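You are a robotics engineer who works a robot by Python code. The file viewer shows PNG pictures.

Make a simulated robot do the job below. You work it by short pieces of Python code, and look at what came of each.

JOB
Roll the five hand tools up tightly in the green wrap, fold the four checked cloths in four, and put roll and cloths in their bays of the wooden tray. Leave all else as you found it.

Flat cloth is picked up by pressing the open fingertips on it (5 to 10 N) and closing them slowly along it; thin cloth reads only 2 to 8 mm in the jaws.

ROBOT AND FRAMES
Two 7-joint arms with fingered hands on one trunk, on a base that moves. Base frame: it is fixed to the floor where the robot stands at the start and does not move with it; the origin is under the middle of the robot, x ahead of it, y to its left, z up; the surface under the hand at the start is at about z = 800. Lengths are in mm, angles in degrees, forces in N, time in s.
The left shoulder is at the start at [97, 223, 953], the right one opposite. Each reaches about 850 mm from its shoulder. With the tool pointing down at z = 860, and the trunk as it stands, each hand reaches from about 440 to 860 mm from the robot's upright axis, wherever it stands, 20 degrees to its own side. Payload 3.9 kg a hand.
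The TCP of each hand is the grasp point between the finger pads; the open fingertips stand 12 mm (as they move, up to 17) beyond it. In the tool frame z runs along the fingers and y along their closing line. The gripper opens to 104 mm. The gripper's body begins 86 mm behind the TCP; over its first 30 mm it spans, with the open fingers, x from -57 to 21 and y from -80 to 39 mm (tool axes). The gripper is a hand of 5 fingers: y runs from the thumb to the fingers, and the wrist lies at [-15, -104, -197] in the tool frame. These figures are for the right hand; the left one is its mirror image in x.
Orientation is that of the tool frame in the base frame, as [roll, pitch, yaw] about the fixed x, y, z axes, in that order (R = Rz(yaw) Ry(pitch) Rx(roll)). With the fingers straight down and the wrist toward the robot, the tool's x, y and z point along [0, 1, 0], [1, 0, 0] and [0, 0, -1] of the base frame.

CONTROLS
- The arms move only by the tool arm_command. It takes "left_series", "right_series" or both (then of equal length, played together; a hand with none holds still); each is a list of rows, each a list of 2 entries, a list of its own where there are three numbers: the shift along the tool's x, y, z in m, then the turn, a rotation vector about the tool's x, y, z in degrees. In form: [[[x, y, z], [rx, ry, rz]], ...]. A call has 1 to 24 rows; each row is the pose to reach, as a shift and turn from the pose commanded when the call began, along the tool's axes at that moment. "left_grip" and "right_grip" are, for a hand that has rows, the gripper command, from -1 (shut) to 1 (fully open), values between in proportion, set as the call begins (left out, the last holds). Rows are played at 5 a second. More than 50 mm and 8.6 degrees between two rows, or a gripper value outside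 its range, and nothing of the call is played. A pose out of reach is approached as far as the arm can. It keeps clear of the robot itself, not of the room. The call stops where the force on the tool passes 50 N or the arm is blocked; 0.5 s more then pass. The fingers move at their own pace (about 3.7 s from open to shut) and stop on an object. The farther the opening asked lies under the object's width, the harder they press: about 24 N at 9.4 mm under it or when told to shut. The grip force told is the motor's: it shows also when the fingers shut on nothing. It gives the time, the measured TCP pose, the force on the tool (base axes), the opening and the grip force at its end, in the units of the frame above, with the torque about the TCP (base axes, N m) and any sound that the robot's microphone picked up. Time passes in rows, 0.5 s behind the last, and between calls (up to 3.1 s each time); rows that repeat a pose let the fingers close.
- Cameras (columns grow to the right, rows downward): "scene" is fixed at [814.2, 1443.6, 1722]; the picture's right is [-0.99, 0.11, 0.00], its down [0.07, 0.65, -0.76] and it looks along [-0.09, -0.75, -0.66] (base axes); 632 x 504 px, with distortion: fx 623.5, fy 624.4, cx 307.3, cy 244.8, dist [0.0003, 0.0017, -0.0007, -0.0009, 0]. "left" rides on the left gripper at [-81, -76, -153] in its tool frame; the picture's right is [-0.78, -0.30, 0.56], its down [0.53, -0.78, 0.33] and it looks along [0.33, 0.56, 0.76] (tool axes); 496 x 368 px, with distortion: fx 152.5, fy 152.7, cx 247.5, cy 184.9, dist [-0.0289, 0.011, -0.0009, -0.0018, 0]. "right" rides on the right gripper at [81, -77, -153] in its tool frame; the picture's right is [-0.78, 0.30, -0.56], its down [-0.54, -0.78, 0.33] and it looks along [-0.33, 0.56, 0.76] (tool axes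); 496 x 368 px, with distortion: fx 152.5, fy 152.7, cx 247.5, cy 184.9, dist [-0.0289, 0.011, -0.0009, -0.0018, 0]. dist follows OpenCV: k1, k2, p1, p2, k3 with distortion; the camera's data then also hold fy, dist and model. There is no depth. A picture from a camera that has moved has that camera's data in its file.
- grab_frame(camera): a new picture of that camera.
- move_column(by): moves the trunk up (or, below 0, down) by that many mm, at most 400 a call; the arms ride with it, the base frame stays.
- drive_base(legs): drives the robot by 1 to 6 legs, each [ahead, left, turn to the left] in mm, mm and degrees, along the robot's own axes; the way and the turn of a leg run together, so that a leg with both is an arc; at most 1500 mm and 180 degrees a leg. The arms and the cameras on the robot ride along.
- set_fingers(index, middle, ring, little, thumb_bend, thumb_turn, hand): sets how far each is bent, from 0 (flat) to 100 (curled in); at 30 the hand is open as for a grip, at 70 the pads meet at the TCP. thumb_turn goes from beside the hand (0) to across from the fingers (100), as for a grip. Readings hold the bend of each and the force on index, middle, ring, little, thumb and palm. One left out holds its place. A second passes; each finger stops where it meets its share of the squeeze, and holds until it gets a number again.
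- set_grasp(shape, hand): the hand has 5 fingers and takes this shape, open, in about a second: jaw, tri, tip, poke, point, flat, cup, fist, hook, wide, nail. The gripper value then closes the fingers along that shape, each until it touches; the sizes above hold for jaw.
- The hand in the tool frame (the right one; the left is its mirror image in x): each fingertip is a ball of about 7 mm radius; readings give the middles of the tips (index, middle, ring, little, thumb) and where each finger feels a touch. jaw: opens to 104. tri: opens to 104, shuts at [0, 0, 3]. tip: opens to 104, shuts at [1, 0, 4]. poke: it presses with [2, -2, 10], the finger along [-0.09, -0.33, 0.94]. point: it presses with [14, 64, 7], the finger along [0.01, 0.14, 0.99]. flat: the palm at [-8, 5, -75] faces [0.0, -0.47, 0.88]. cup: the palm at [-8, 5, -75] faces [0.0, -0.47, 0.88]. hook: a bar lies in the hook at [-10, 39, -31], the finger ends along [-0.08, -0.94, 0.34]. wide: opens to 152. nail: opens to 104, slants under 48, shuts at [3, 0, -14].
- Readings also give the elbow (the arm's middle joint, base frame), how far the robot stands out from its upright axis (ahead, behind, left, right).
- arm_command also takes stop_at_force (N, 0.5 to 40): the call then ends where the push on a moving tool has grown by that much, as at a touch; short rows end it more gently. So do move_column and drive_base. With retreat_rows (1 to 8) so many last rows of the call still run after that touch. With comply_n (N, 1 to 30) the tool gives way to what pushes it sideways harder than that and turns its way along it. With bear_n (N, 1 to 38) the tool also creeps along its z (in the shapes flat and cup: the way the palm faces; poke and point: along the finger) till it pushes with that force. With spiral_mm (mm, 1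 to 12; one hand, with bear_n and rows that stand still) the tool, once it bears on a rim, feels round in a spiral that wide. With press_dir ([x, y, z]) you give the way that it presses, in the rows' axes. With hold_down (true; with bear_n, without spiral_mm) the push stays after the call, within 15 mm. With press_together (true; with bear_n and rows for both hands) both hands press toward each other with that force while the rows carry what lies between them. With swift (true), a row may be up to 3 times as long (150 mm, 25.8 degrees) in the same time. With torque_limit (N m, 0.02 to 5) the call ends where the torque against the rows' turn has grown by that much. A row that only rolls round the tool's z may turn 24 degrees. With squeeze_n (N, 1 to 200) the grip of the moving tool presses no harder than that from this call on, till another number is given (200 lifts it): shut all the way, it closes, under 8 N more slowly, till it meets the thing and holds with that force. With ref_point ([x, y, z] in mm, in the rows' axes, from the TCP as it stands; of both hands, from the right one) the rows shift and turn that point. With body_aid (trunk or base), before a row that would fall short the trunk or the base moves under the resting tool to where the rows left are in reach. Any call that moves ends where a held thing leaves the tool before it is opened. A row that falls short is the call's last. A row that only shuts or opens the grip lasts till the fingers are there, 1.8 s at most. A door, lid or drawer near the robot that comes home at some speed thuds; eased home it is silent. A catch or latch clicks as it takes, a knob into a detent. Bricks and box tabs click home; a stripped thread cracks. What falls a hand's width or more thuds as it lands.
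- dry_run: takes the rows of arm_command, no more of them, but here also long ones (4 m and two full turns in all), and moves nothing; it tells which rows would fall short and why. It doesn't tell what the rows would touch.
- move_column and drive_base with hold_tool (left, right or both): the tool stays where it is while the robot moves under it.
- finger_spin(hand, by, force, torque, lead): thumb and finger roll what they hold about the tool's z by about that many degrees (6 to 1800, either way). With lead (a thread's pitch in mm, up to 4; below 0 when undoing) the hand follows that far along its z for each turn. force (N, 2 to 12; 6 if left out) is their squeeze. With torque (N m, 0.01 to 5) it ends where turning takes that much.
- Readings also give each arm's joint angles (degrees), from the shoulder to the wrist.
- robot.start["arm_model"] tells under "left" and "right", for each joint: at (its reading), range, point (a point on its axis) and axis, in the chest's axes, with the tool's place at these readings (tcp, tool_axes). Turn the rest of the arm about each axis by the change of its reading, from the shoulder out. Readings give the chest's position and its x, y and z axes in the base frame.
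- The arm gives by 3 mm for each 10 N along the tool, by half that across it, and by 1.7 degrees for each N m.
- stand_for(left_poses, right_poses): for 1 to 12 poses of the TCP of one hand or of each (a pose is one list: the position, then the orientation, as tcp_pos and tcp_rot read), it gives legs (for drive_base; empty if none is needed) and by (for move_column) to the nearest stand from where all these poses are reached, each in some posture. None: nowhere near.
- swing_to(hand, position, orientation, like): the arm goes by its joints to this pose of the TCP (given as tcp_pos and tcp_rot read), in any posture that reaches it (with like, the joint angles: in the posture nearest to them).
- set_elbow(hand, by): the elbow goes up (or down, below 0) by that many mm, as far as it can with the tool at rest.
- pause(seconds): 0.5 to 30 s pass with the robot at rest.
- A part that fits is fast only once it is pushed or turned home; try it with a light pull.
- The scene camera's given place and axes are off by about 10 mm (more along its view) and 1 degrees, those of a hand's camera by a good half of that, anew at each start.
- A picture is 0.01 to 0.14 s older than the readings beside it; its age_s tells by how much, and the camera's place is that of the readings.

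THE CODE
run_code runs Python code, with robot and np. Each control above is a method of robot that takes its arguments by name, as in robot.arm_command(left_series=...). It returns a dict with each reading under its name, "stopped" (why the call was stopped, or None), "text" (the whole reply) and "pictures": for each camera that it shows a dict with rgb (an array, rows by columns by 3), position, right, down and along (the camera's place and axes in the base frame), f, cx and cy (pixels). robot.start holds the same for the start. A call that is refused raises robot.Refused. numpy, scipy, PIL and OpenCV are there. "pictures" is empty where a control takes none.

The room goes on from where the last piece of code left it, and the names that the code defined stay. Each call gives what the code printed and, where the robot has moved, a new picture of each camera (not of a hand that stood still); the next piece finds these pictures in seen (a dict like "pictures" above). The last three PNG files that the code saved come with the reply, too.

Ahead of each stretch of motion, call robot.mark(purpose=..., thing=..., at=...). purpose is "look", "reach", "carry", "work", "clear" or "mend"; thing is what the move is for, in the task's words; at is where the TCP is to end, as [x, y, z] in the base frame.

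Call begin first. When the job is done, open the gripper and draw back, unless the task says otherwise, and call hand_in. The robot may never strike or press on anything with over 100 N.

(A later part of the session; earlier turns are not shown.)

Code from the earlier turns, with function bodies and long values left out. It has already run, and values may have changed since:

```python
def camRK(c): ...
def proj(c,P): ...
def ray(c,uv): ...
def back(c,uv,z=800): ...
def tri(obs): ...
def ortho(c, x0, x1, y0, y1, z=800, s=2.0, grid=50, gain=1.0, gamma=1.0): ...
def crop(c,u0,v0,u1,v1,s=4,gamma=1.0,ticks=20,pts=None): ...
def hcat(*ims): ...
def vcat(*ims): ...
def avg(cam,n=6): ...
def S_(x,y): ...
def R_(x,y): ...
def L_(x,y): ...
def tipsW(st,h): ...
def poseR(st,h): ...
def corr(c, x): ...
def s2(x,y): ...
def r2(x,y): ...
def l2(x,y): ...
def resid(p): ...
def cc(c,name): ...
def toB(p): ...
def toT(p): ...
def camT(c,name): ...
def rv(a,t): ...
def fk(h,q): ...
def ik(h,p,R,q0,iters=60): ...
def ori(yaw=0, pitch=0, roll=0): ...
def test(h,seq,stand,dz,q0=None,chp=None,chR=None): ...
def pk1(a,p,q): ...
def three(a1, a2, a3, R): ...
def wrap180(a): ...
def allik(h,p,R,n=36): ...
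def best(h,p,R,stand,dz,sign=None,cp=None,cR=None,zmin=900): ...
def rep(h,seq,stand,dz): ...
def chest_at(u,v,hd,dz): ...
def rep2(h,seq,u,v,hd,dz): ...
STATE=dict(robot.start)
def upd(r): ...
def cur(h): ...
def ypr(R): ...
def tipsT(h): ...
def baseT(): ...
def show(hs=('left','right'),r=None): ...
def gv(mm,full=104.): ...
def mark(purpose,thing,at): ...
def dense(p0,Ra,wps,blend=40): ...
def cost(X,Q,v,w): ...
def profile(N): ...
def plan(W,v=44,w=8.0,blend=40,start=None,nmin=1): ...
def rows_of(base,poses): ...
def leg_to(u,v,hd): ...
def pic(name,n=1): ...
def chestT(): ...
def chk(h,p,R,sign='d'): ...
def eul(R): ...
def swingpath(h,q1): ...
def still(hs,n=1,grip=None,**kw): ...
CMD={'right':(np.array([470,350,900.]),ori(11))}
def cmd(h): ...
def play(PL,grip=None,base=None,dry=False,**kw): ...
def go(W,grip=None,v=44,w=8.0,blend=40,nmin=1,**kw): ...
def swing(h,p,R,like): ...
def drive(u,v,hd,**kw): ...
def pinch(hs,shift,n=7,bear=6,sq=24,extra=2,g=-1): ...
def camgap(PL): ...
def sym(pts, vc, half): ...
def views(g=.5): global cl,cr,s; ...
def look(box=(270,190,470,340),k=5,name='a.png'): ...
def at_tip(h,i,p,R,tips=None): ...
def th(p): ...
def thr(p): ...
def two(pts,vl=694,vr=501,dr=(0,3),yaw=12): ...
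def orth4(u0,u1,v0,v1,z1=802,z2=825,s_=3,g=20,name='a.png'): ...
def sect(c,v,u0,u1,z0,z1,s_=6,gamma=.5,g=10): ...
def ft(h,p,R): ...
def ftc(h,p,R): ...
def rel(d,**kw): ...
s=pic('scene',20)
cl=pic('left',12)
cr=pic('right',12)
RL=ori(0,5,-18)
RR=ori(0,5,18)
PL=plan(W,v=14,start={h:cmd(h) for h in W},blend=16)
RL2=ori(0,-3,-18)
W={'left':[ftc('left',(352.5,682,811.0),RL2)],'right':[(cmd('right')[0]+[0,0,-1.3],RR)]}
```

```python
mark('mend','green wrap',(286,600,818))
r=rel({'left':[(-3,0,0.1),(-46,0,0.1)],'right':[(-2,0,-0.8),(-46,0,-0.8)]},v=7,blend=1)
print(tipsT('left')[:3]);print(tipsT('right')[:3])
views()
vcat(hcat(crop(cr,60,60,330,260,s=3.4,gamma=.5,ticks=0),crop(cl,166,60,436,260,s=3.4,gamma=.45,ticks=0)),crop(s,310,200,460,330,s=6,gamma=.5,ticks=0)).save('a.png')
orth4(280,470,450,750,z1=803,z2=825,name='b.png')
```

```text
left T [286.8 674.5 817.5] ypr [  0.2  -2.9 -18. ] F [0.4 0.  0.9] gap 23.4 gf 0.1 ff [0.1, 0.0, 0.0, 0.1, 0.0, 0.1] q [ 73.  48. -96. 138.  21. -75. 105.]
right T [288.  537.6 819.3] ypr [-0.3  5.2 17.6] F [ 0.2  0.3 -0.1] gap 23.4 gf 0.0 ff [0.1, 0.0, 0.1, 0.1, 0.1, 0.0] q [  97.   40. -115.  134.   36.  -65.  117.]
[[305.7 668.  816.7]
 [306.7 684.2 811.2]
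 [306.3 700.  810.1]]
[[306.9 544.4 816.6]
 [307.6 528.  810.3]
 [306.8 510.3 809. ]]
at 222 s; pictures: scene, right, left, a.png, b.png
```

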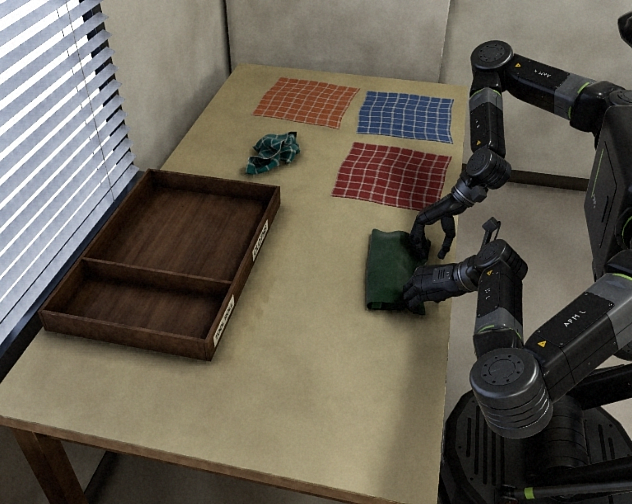

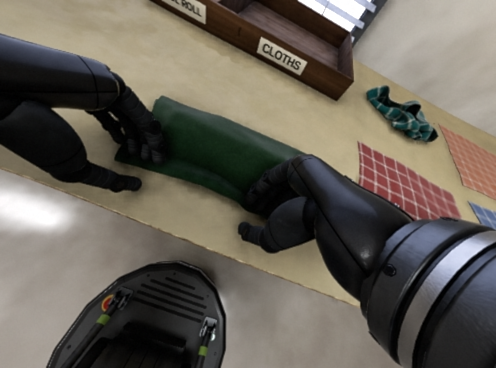

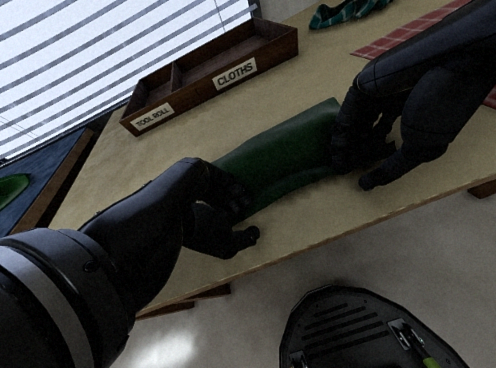

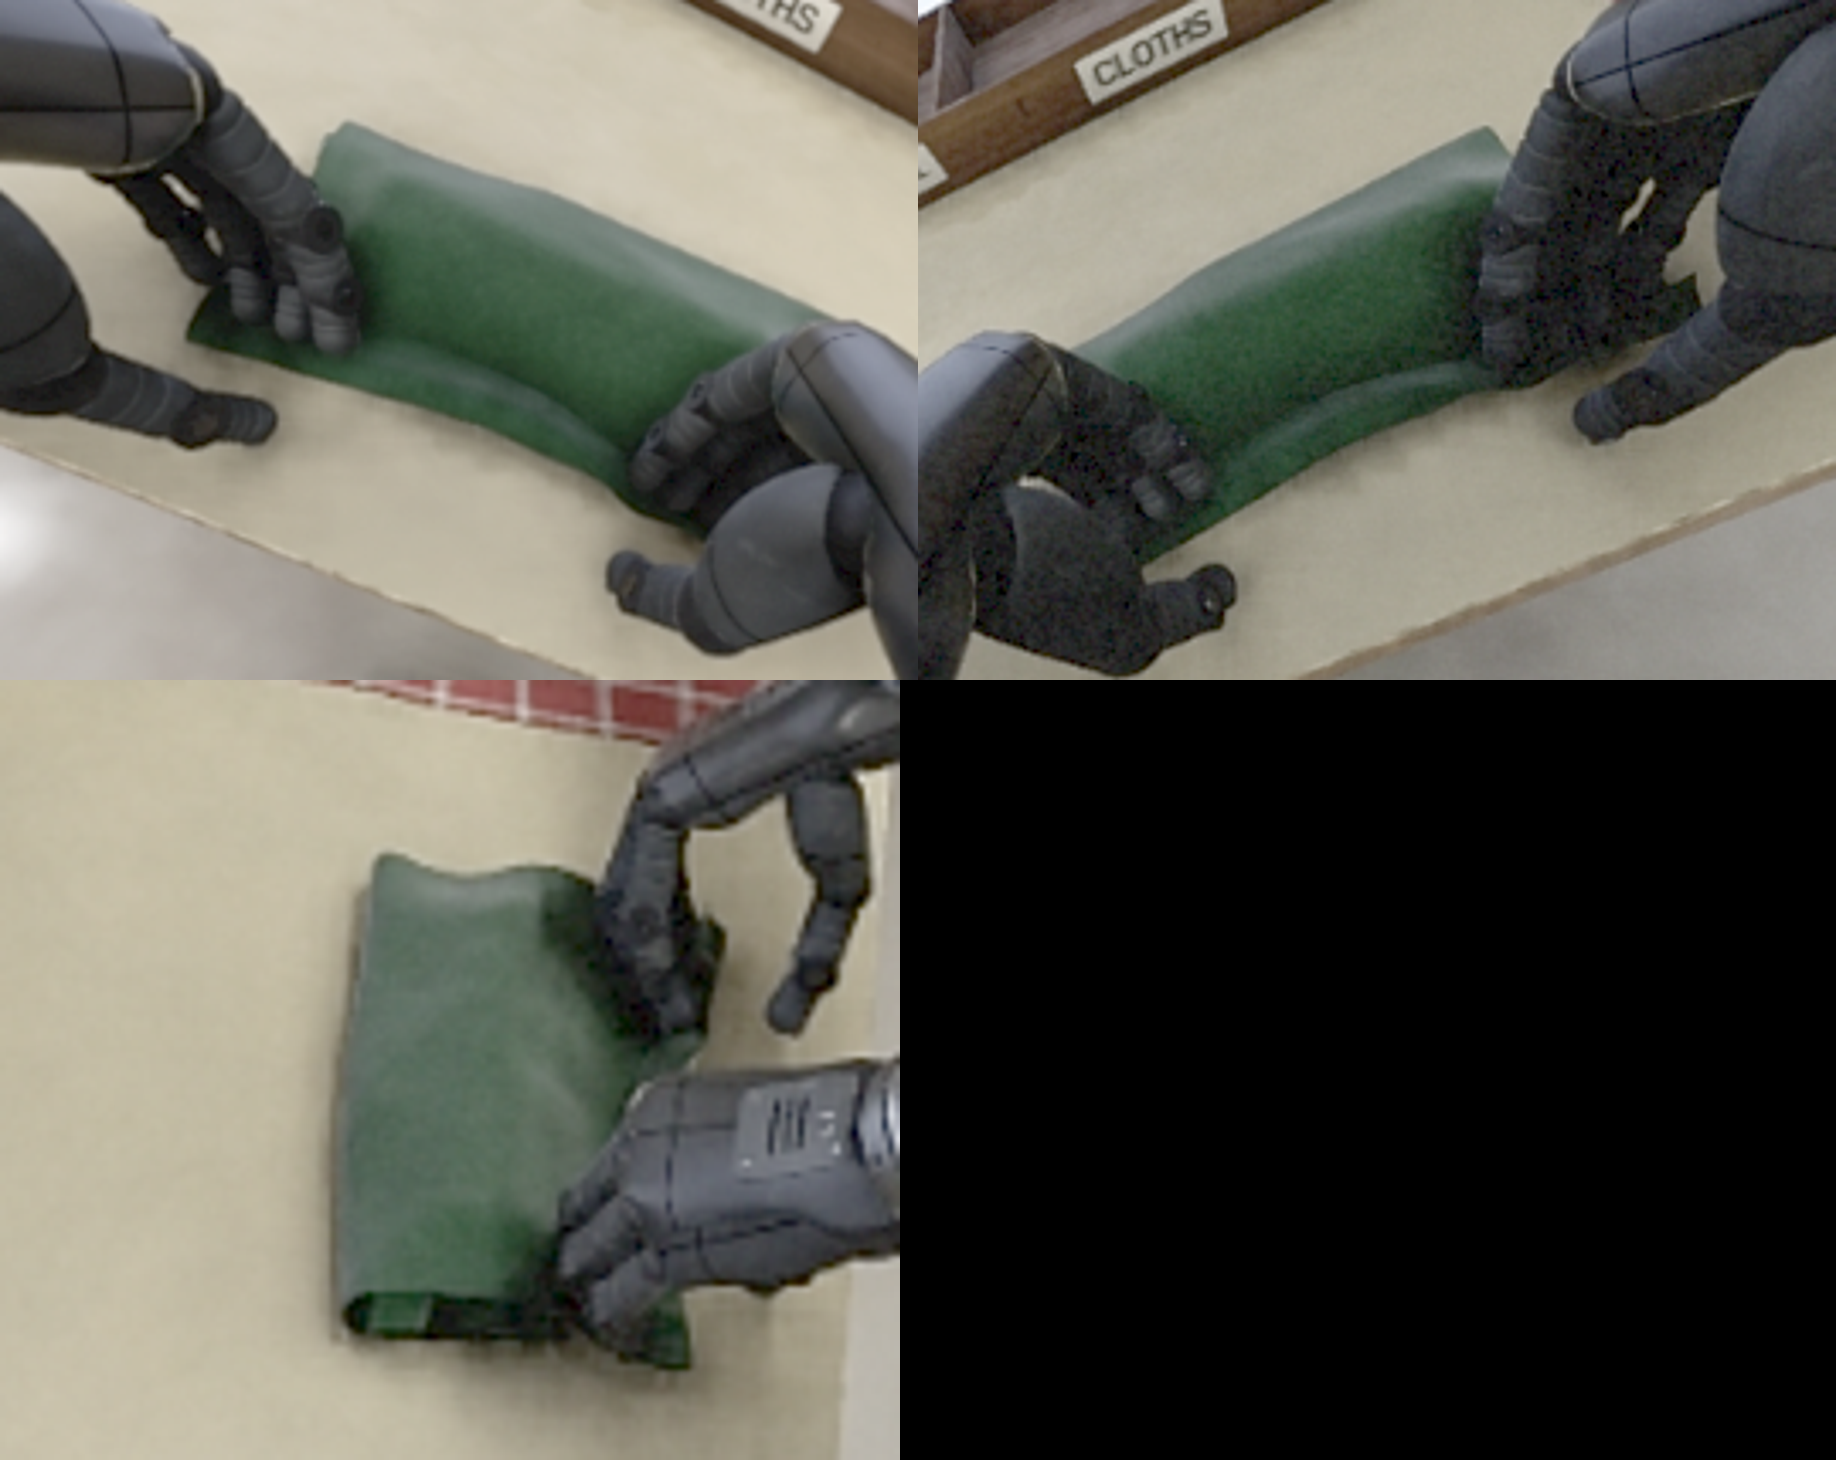

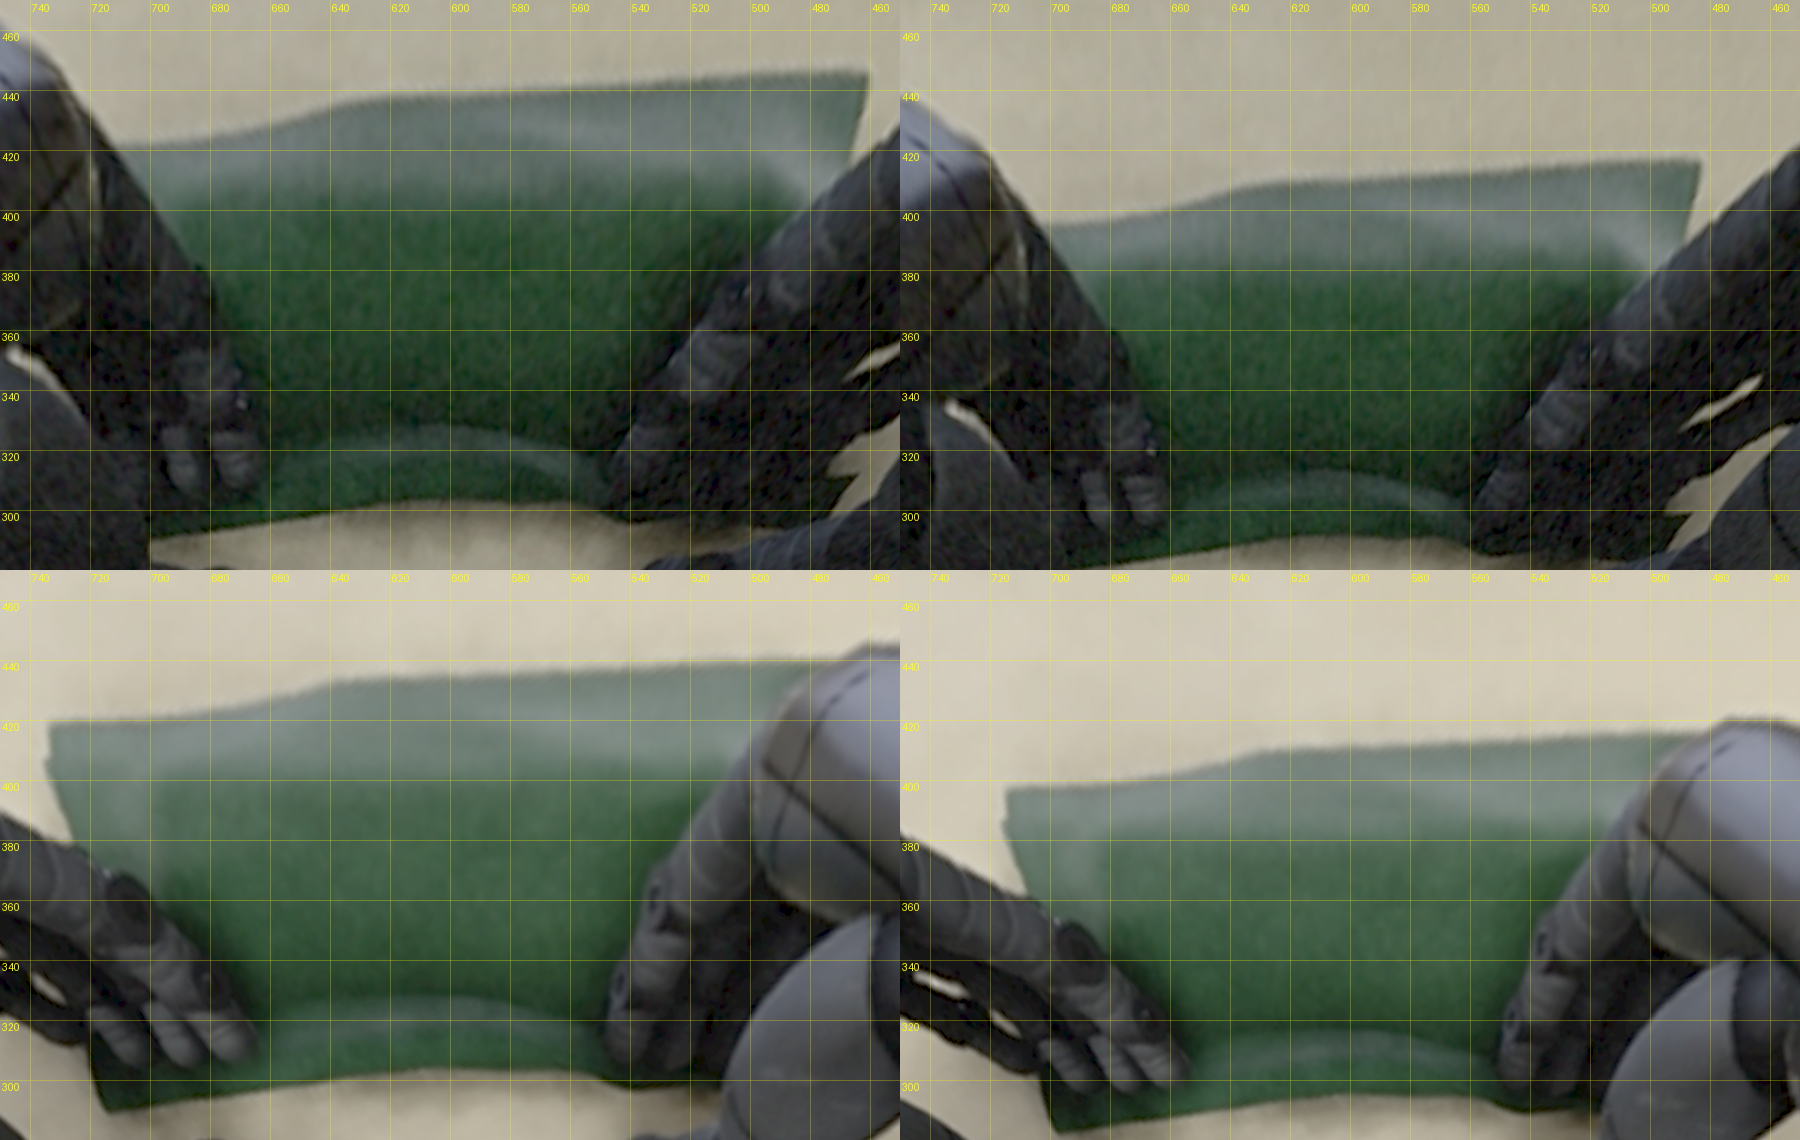

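```python
Rg=ori(-2,2,8)
pl,_=cmd('left'); pr,_=cmd('right')
W={'right':[(pr+[-2,0,45],RR),((325,570,885),None),((381,617,884),Rg),((383,619,862),Rg)],
   'left':[(pl+[-2,8,42],RL2),((305,780,890),ori(-4,0,-12)),((330,850,892),ori(-3,0,-8))]}
PL=plan(W,v=13,start={h:cmd(h) for h in W},blend=20)
print(len(PL['right']),camgap(PL))
assert camgap(PL)>60
mark('reach','green wrap',(383,619,858))
r=play(PL,grip={'right':gv(88)})
print(tipsT('right'))
views()
vcat(hcat(crop(cr,100,100,400,330,s=3,gamma=.5,ticks=0),crop(cl,246,30,496,260,s=3,gamma=.45,ticks=0)),hcat(crop(s,320,200,470,330,s=6,gamma=.5,ticks=0),sect(s,718,280,440,785,860,s_=5,gamma=.4))).save('a.png')
orth4(280,460,450,750,z1=803,z2=820,name='b.png')
```

```text
19 80.26346668080966
right T [383.2 617.9 858.2] ypr [-2.4  2.5  7.5] F [-0.  -0.3 -0.1] gap 88.5 gf 0.1 ff [0.0, 0.1, 0.0, 0.0, 0.0, 0.1] q [ 104.   18. -110.  110.   55.  -69.  108.]
left T [329.3 851.5 888.5] ypr [-3.1  0.  -7.8] F [0.  0.  0.2] gap 23.4 gf 0.1 ff [0.0, 0.0, 0.0, 0.1, 0.0, 0.1] q [ 88.  77. -88. 133.  56. -61.  64.]
[[433.6 622.5 852.9]
 [434.3 605.3 850.4]
 [434.  588.1 851.8]
 [433.8 570.2 867.5]
 [331.6 620.4 857.2]]
at 227 s; pictures: scene, right, left, a.png, b.png
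```

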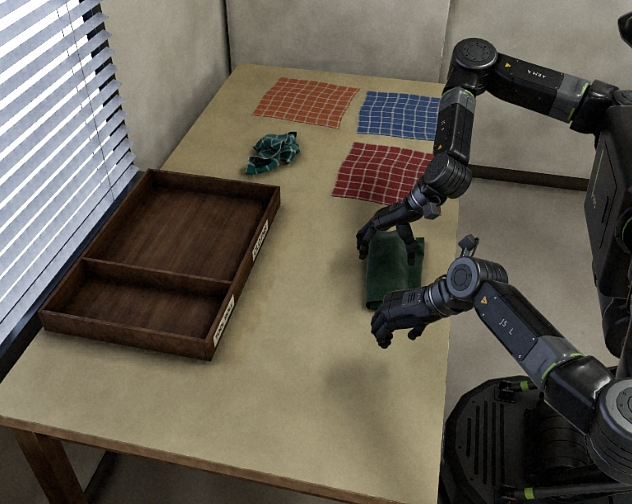

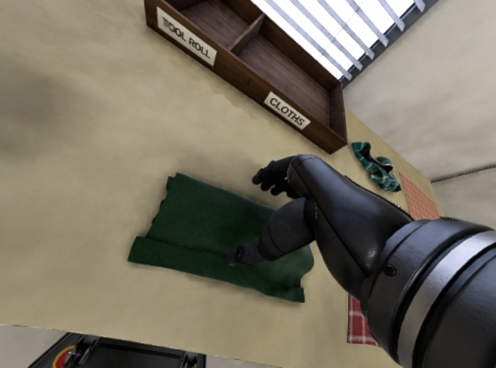

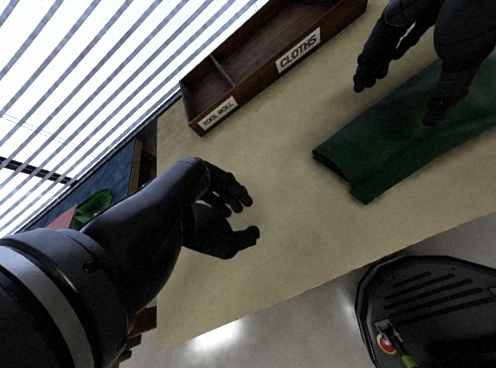

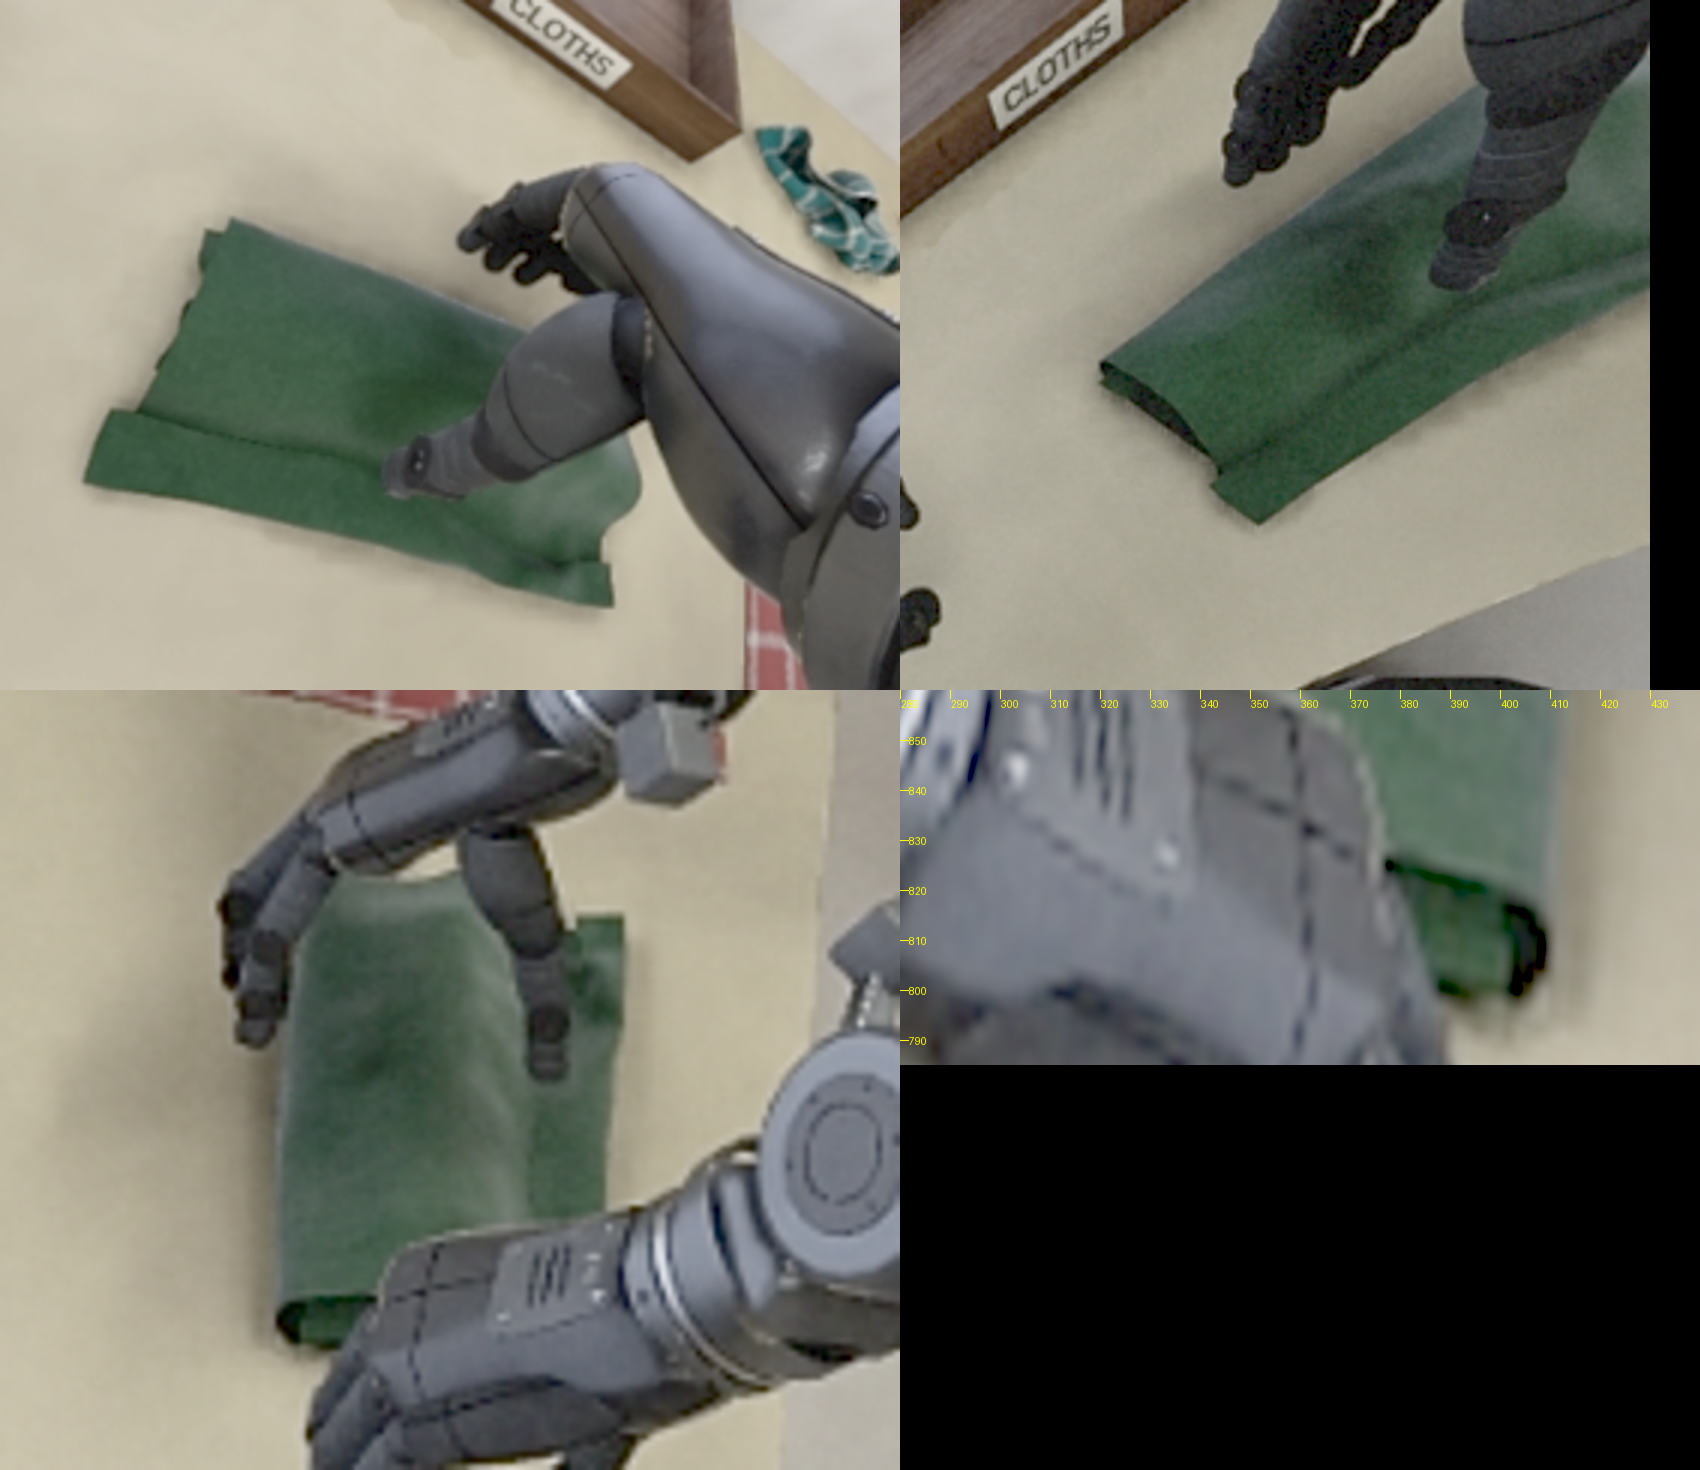

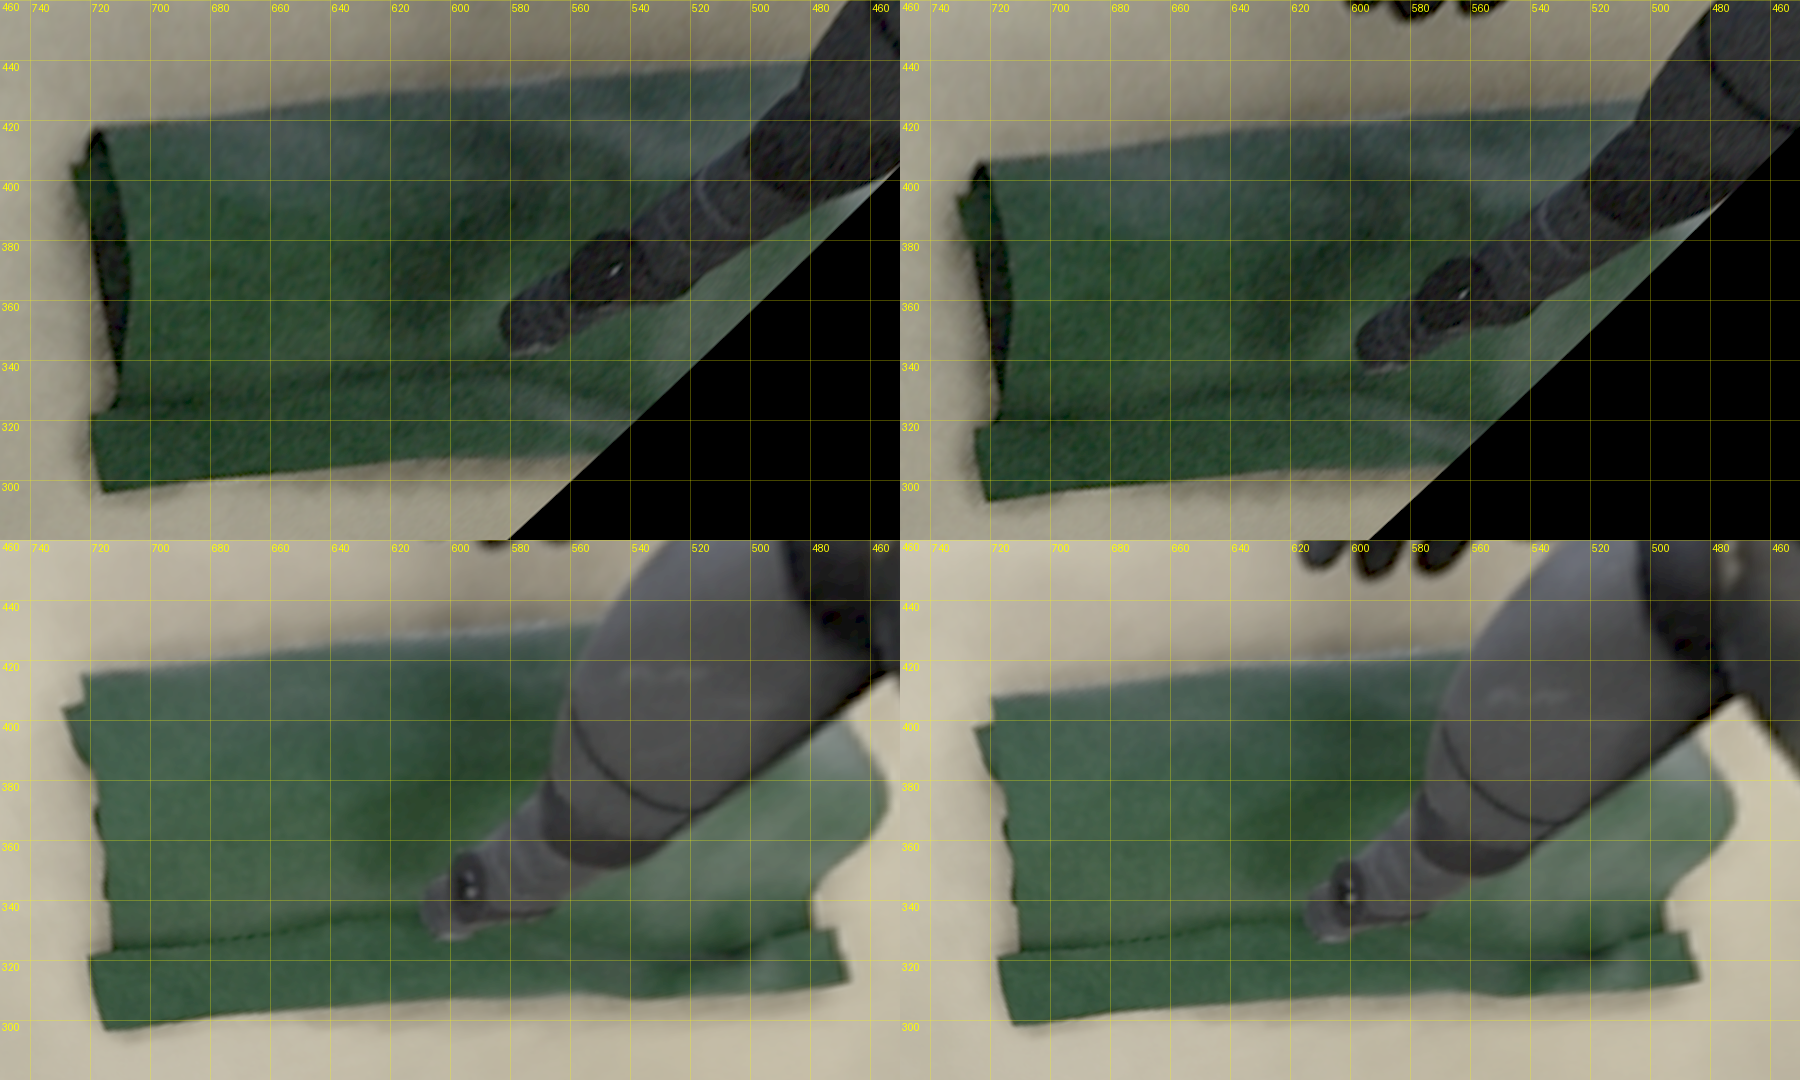

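```python
Rg=ori(4,2,8)
mark('reach','green wrap',(388,624,818))
r=go({'right':[((392,625,848),Rg),((392,625,830),Rg)]},v=16,blend=8)
r=go({'right':[((391,625,824),Rg),((387.5,625,821.5),Rg)]},grip={'right':gv(50)},nmin=8,squeeze_n=12)
print(tipsT('right'))
views()
vcat(hcat(crop(cr,100,100,400,330,s=3,gamma=.5,ticks=0),crop(cl,246,30,496,260,s=3,gamma=.45,ticks=0)),hcat(crop(s,320,200,470,330,s=6,gamma=.5,ticks=0))).save('a.png')
```

```text
right T [392.  623.5 826.4] ypr [3.6 2.5 7.8] F [ 0.1 -0.2  0.1] gap 88.5 gf 0.0 ff [0.0, 0.1, 0.0, 0.1, 0.1, 0.1] q [ 102.   18. -113.  106.   51.  -62.  104.]
right T [391.6 623.7 827.5] ypr [3.6 2.3 8. ] F [ 4.  -1.  17.7] gap 36.8 gf 0.2 ff [0.1, 0.0, 0.0, 0.1, 0.0, 0.0] q [ 101.   18. -113.  106.   51.  -62.  104.]
[[413.2 630.3 823.2]
 [418.2 613.4 821.4]
 [414.5 597.8 822.7]
 [415.3 581.  832.5]
 [366.5 625.1 826.9]]
at 231 s; pictures: scene, right, a.png
```

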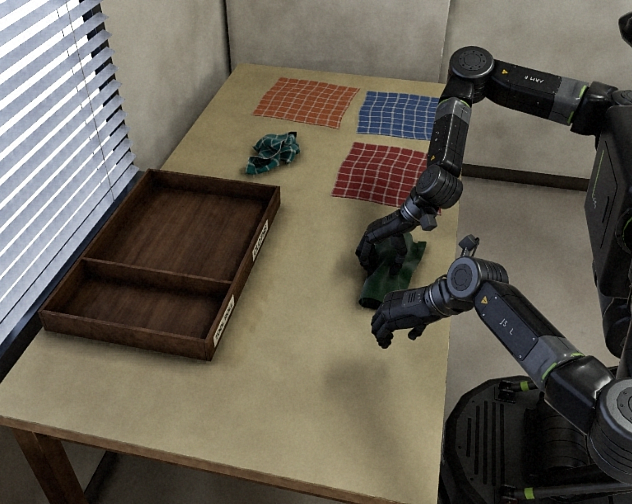

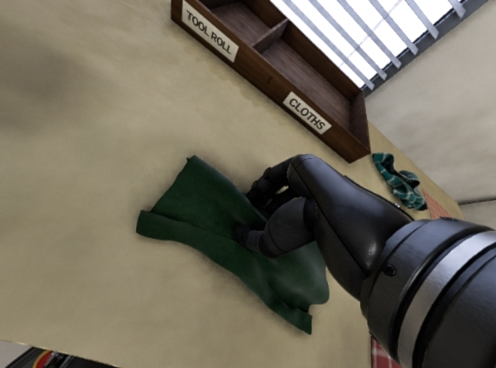

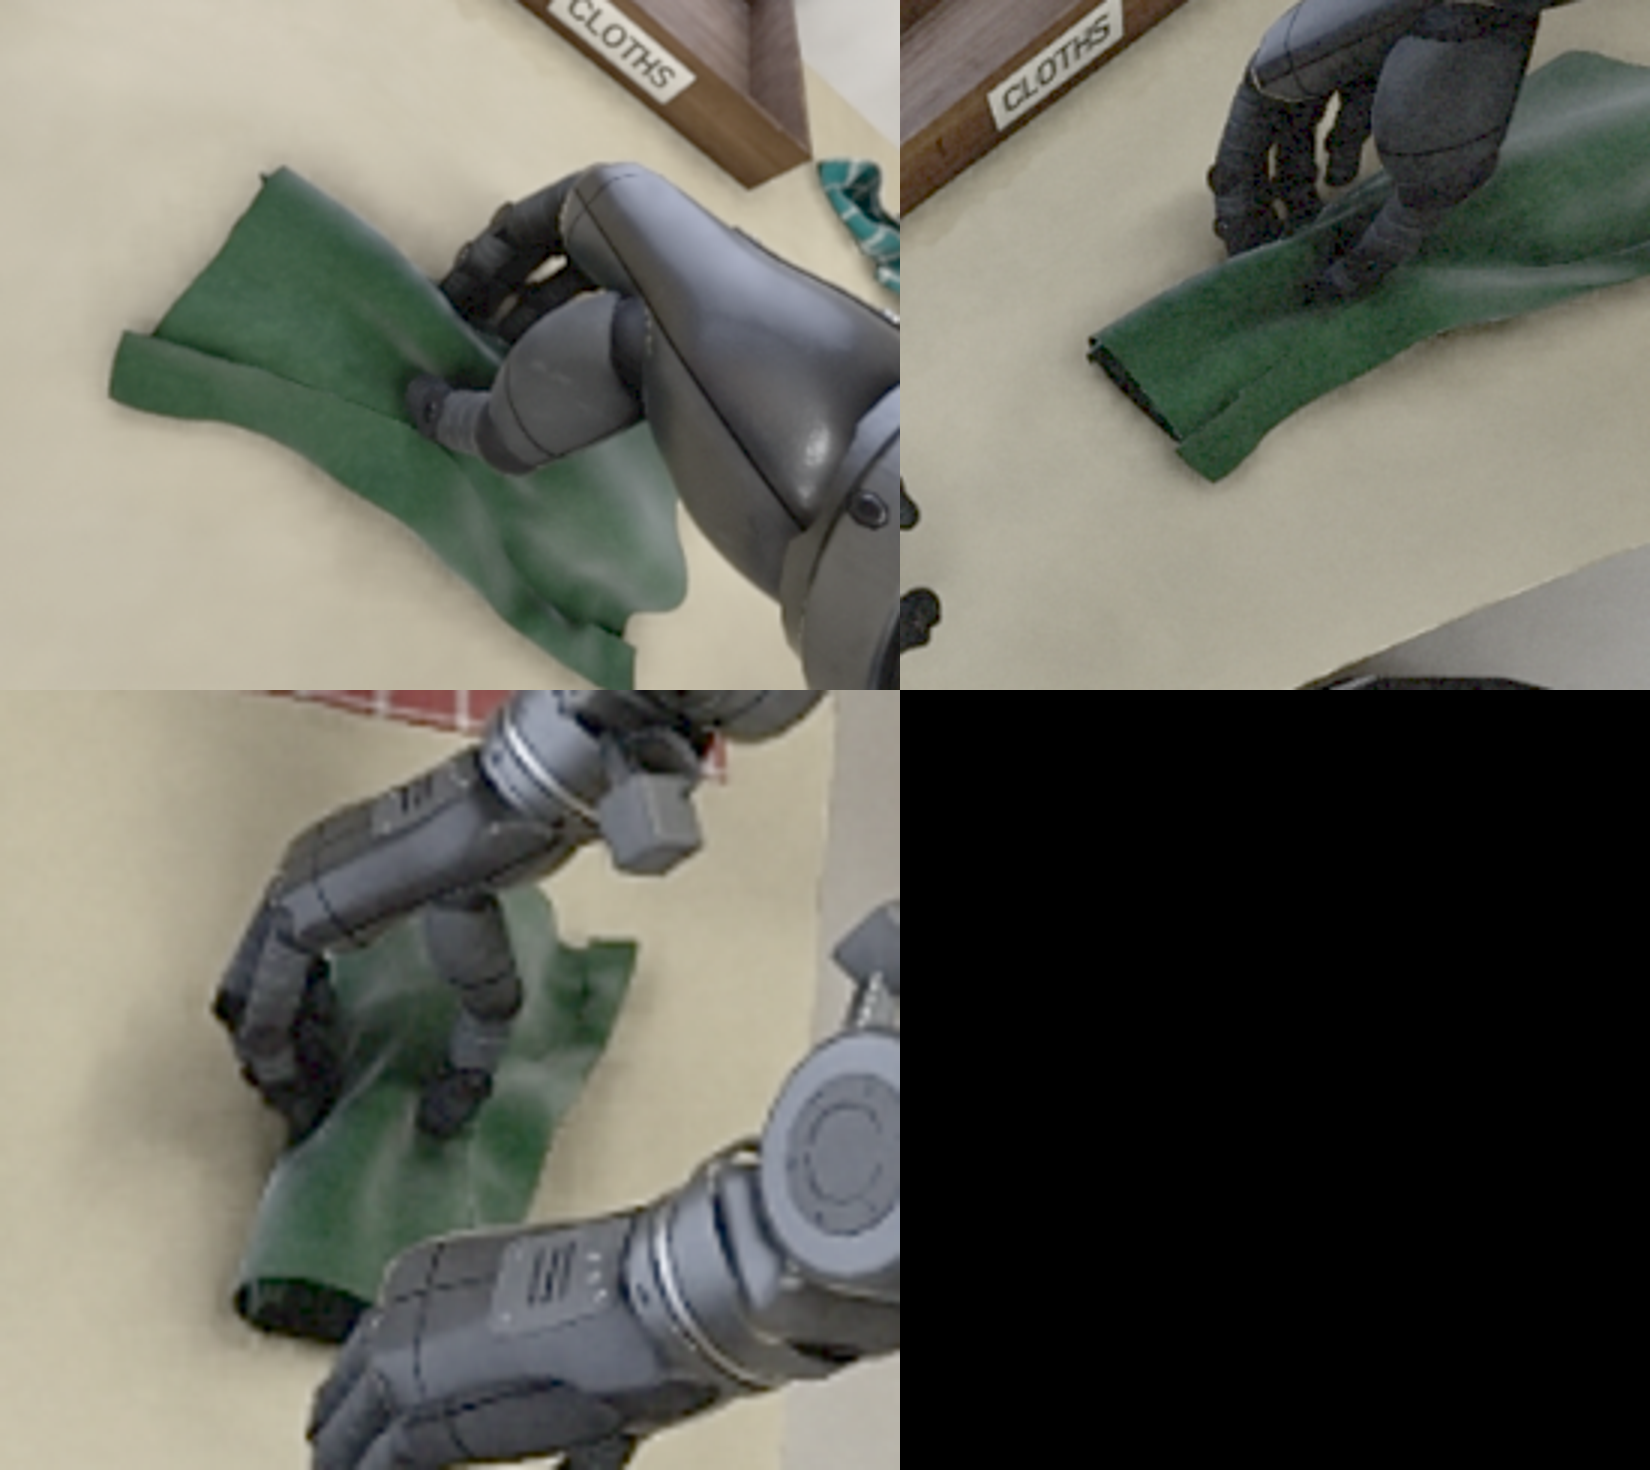

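```python
orth4(280,460,450,750,z1=803,z2=820,name='b.png')
print({k:v for k,v in STATE.items() if k.startswith('right') and ('touch' in k or 'finger' in k or 'torque' in k)})
print(STATE.get('text','')[:1500])
```

```text
{'right_torque': [0.09, 0.3, 0.04], 'right_finger_gap': 36.8, 'right_finger forces': [0.1, 0.0, 0.0, 0.1, 0.0, 0.0], 'right_fingertips': [[4.7, 22.1, 4.1], [-12.6, 26.1, 3.3], [-27.6, 21.4, 0.1], [-42.9, 20.7, -11.9], [2.7, -24.9, 2.0]], 'right_touch': [[6.2, 47.1, 3.8], None, None, None, None]}
time_s: 231.2
left_tcp_pos: [575.6, 708.0, 888.3]
left_tcp_rot: [-180.0, 7.8, 68.9]
left_wrist_force: [0.0, 0.1, 0.1]
left_torque: [0.0, 0.0, 0.0]
left_finger_gap: 23.4
left_grip_force: 0.1
left_shape: jaw
left_bend: [60.0, 61.0, 61.0, 60.0, 60.0, 100.0]
left_finger forces: [0.1, 0.0, 0.0, 0.0, 0.1, 0.1]
left_fingertips: [[-5.7, 18.8, 3.7], [11.4, 19.6, 4.0], [27.0, 20.3, 0.2], [43.0, 21.9, -12.1], [0.1, -19.8, 2.3]]
left_joint angles: [87.6, 76.9, -88.5, 133.0, 56.0, -60.6, 64.2]
left_elbow: [391.0, 1068.0, 1101.0]
right_tcp_pos: [565.2, 472.2, 827.5]
right_tcp_rot: [-177.7, -8.0, 75.3]
right_wrist_force: [3.5, -2.2, 17.7]
right_torque: [0.09, 0.3, 0.04]
right_finger_gap: 36.8
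right_grip_force: 0.2
right_shape: jaw
right_bend: [59.0, 55.0, 60.0, 62.0, 53.0, 100.0]
right_finger forces: [0.1, 0.0, 0.0, 0.1, 0.0, 0.0]
right_fingertips: [[4.7, 22.1, 4.1], [-12.6, 26.1, 3.3], [-27.6, 21.4, 0.1], [-42.9, 20.7, -11.9], [2.7, -24.9, 2.0]]
right_joint angles: [101.2, 17.7, -113.0, 106.3, 50.9, -62.4, 103.6]
right_elbow: [344.0, 198.0, 1138.0]
right joints allow a turn about the tool's z of: [110.0, -60.0]
trunk travel left (down, up): [-232.0, 159.0]
robot x, y, heading: [100.4, 597.1, -18.0]
stands out: [540.0, 400.0, 600.0, 370.0]
chest position: [99.4, 599.6, 1116.3]
chest axes: [[0.947, -0.3078, -0.0924], [0.309, 0.9511, -0.0012], [0.0882, -0.0274, 0.9957]]
at 231 s; pictures: b.png
```

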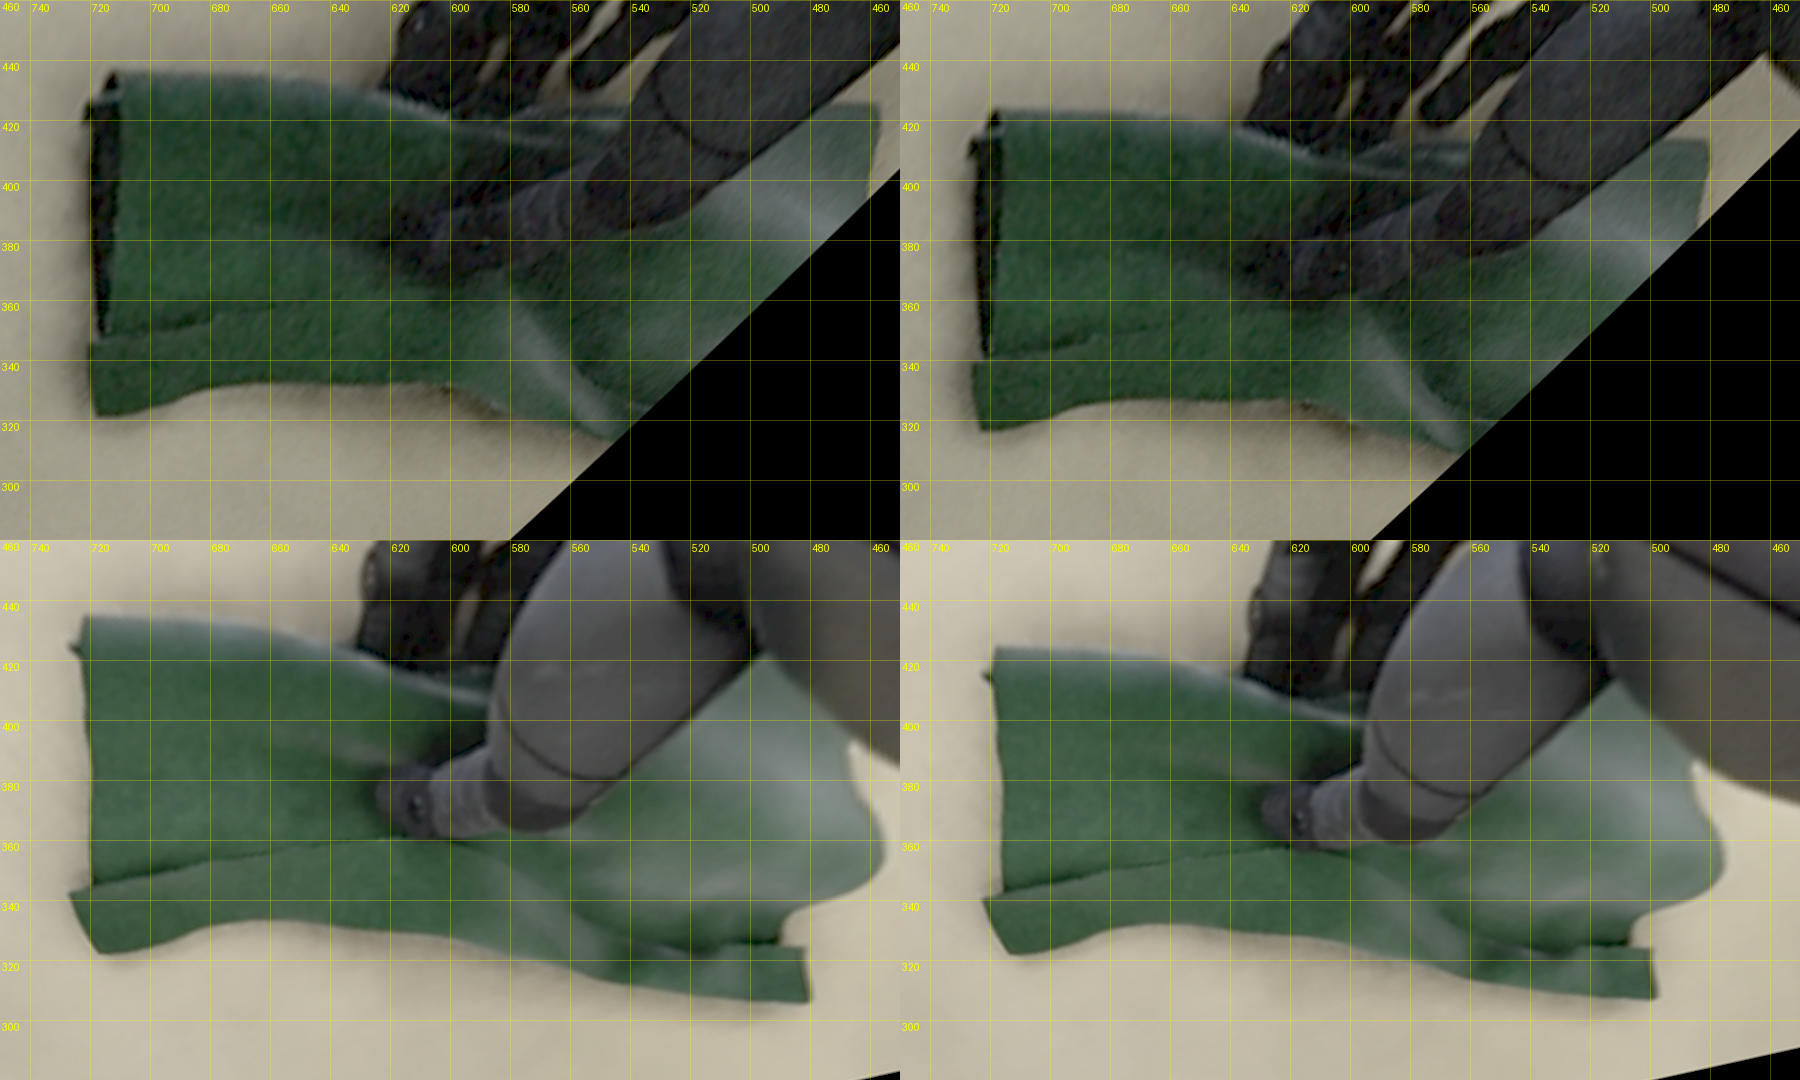

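```python
mark('mend','green wrap',(391,624,816))
CMD.clear()
still(['right'],9,grip={'right':gv(84)},bear_n=3,squeeze_n=200); CMD.clear()
print(tipsT('right'))
views()
vcat(hcat(crop(cr,100,100,400,330,s=3,gamma=.5,ticks=0),crop(cl,246,30,496,260,s=3,gamma=.45,ticks=0)),hcat(crop(s,320,200,470,330,s=6,gamma=.5,ticks=0))).save('a.png')
orth4(280,460,450,750,z1=803,z2=820,name='b.png')
```

```text
right T [387.5 623.6 815.7] ypr [3.6 2.1 7.7] F [-1.2 -0.1  3.4] gap 82.9 gf 0.0 ff [0.0, 3.3, 0.0, 0.1, 0.1, 0.0] q [ 100.   17. -114.  107.   49.  -63.  105.]
[[436.8 633.8 810.4]
 [435.  615.9 808.3]
 [438.8 600.  810. ]
 [439.3 582.8 822.5]
 [337.3 621.  814.4]]
at 234 s; pictures: scene, right, a.png, b.png
```

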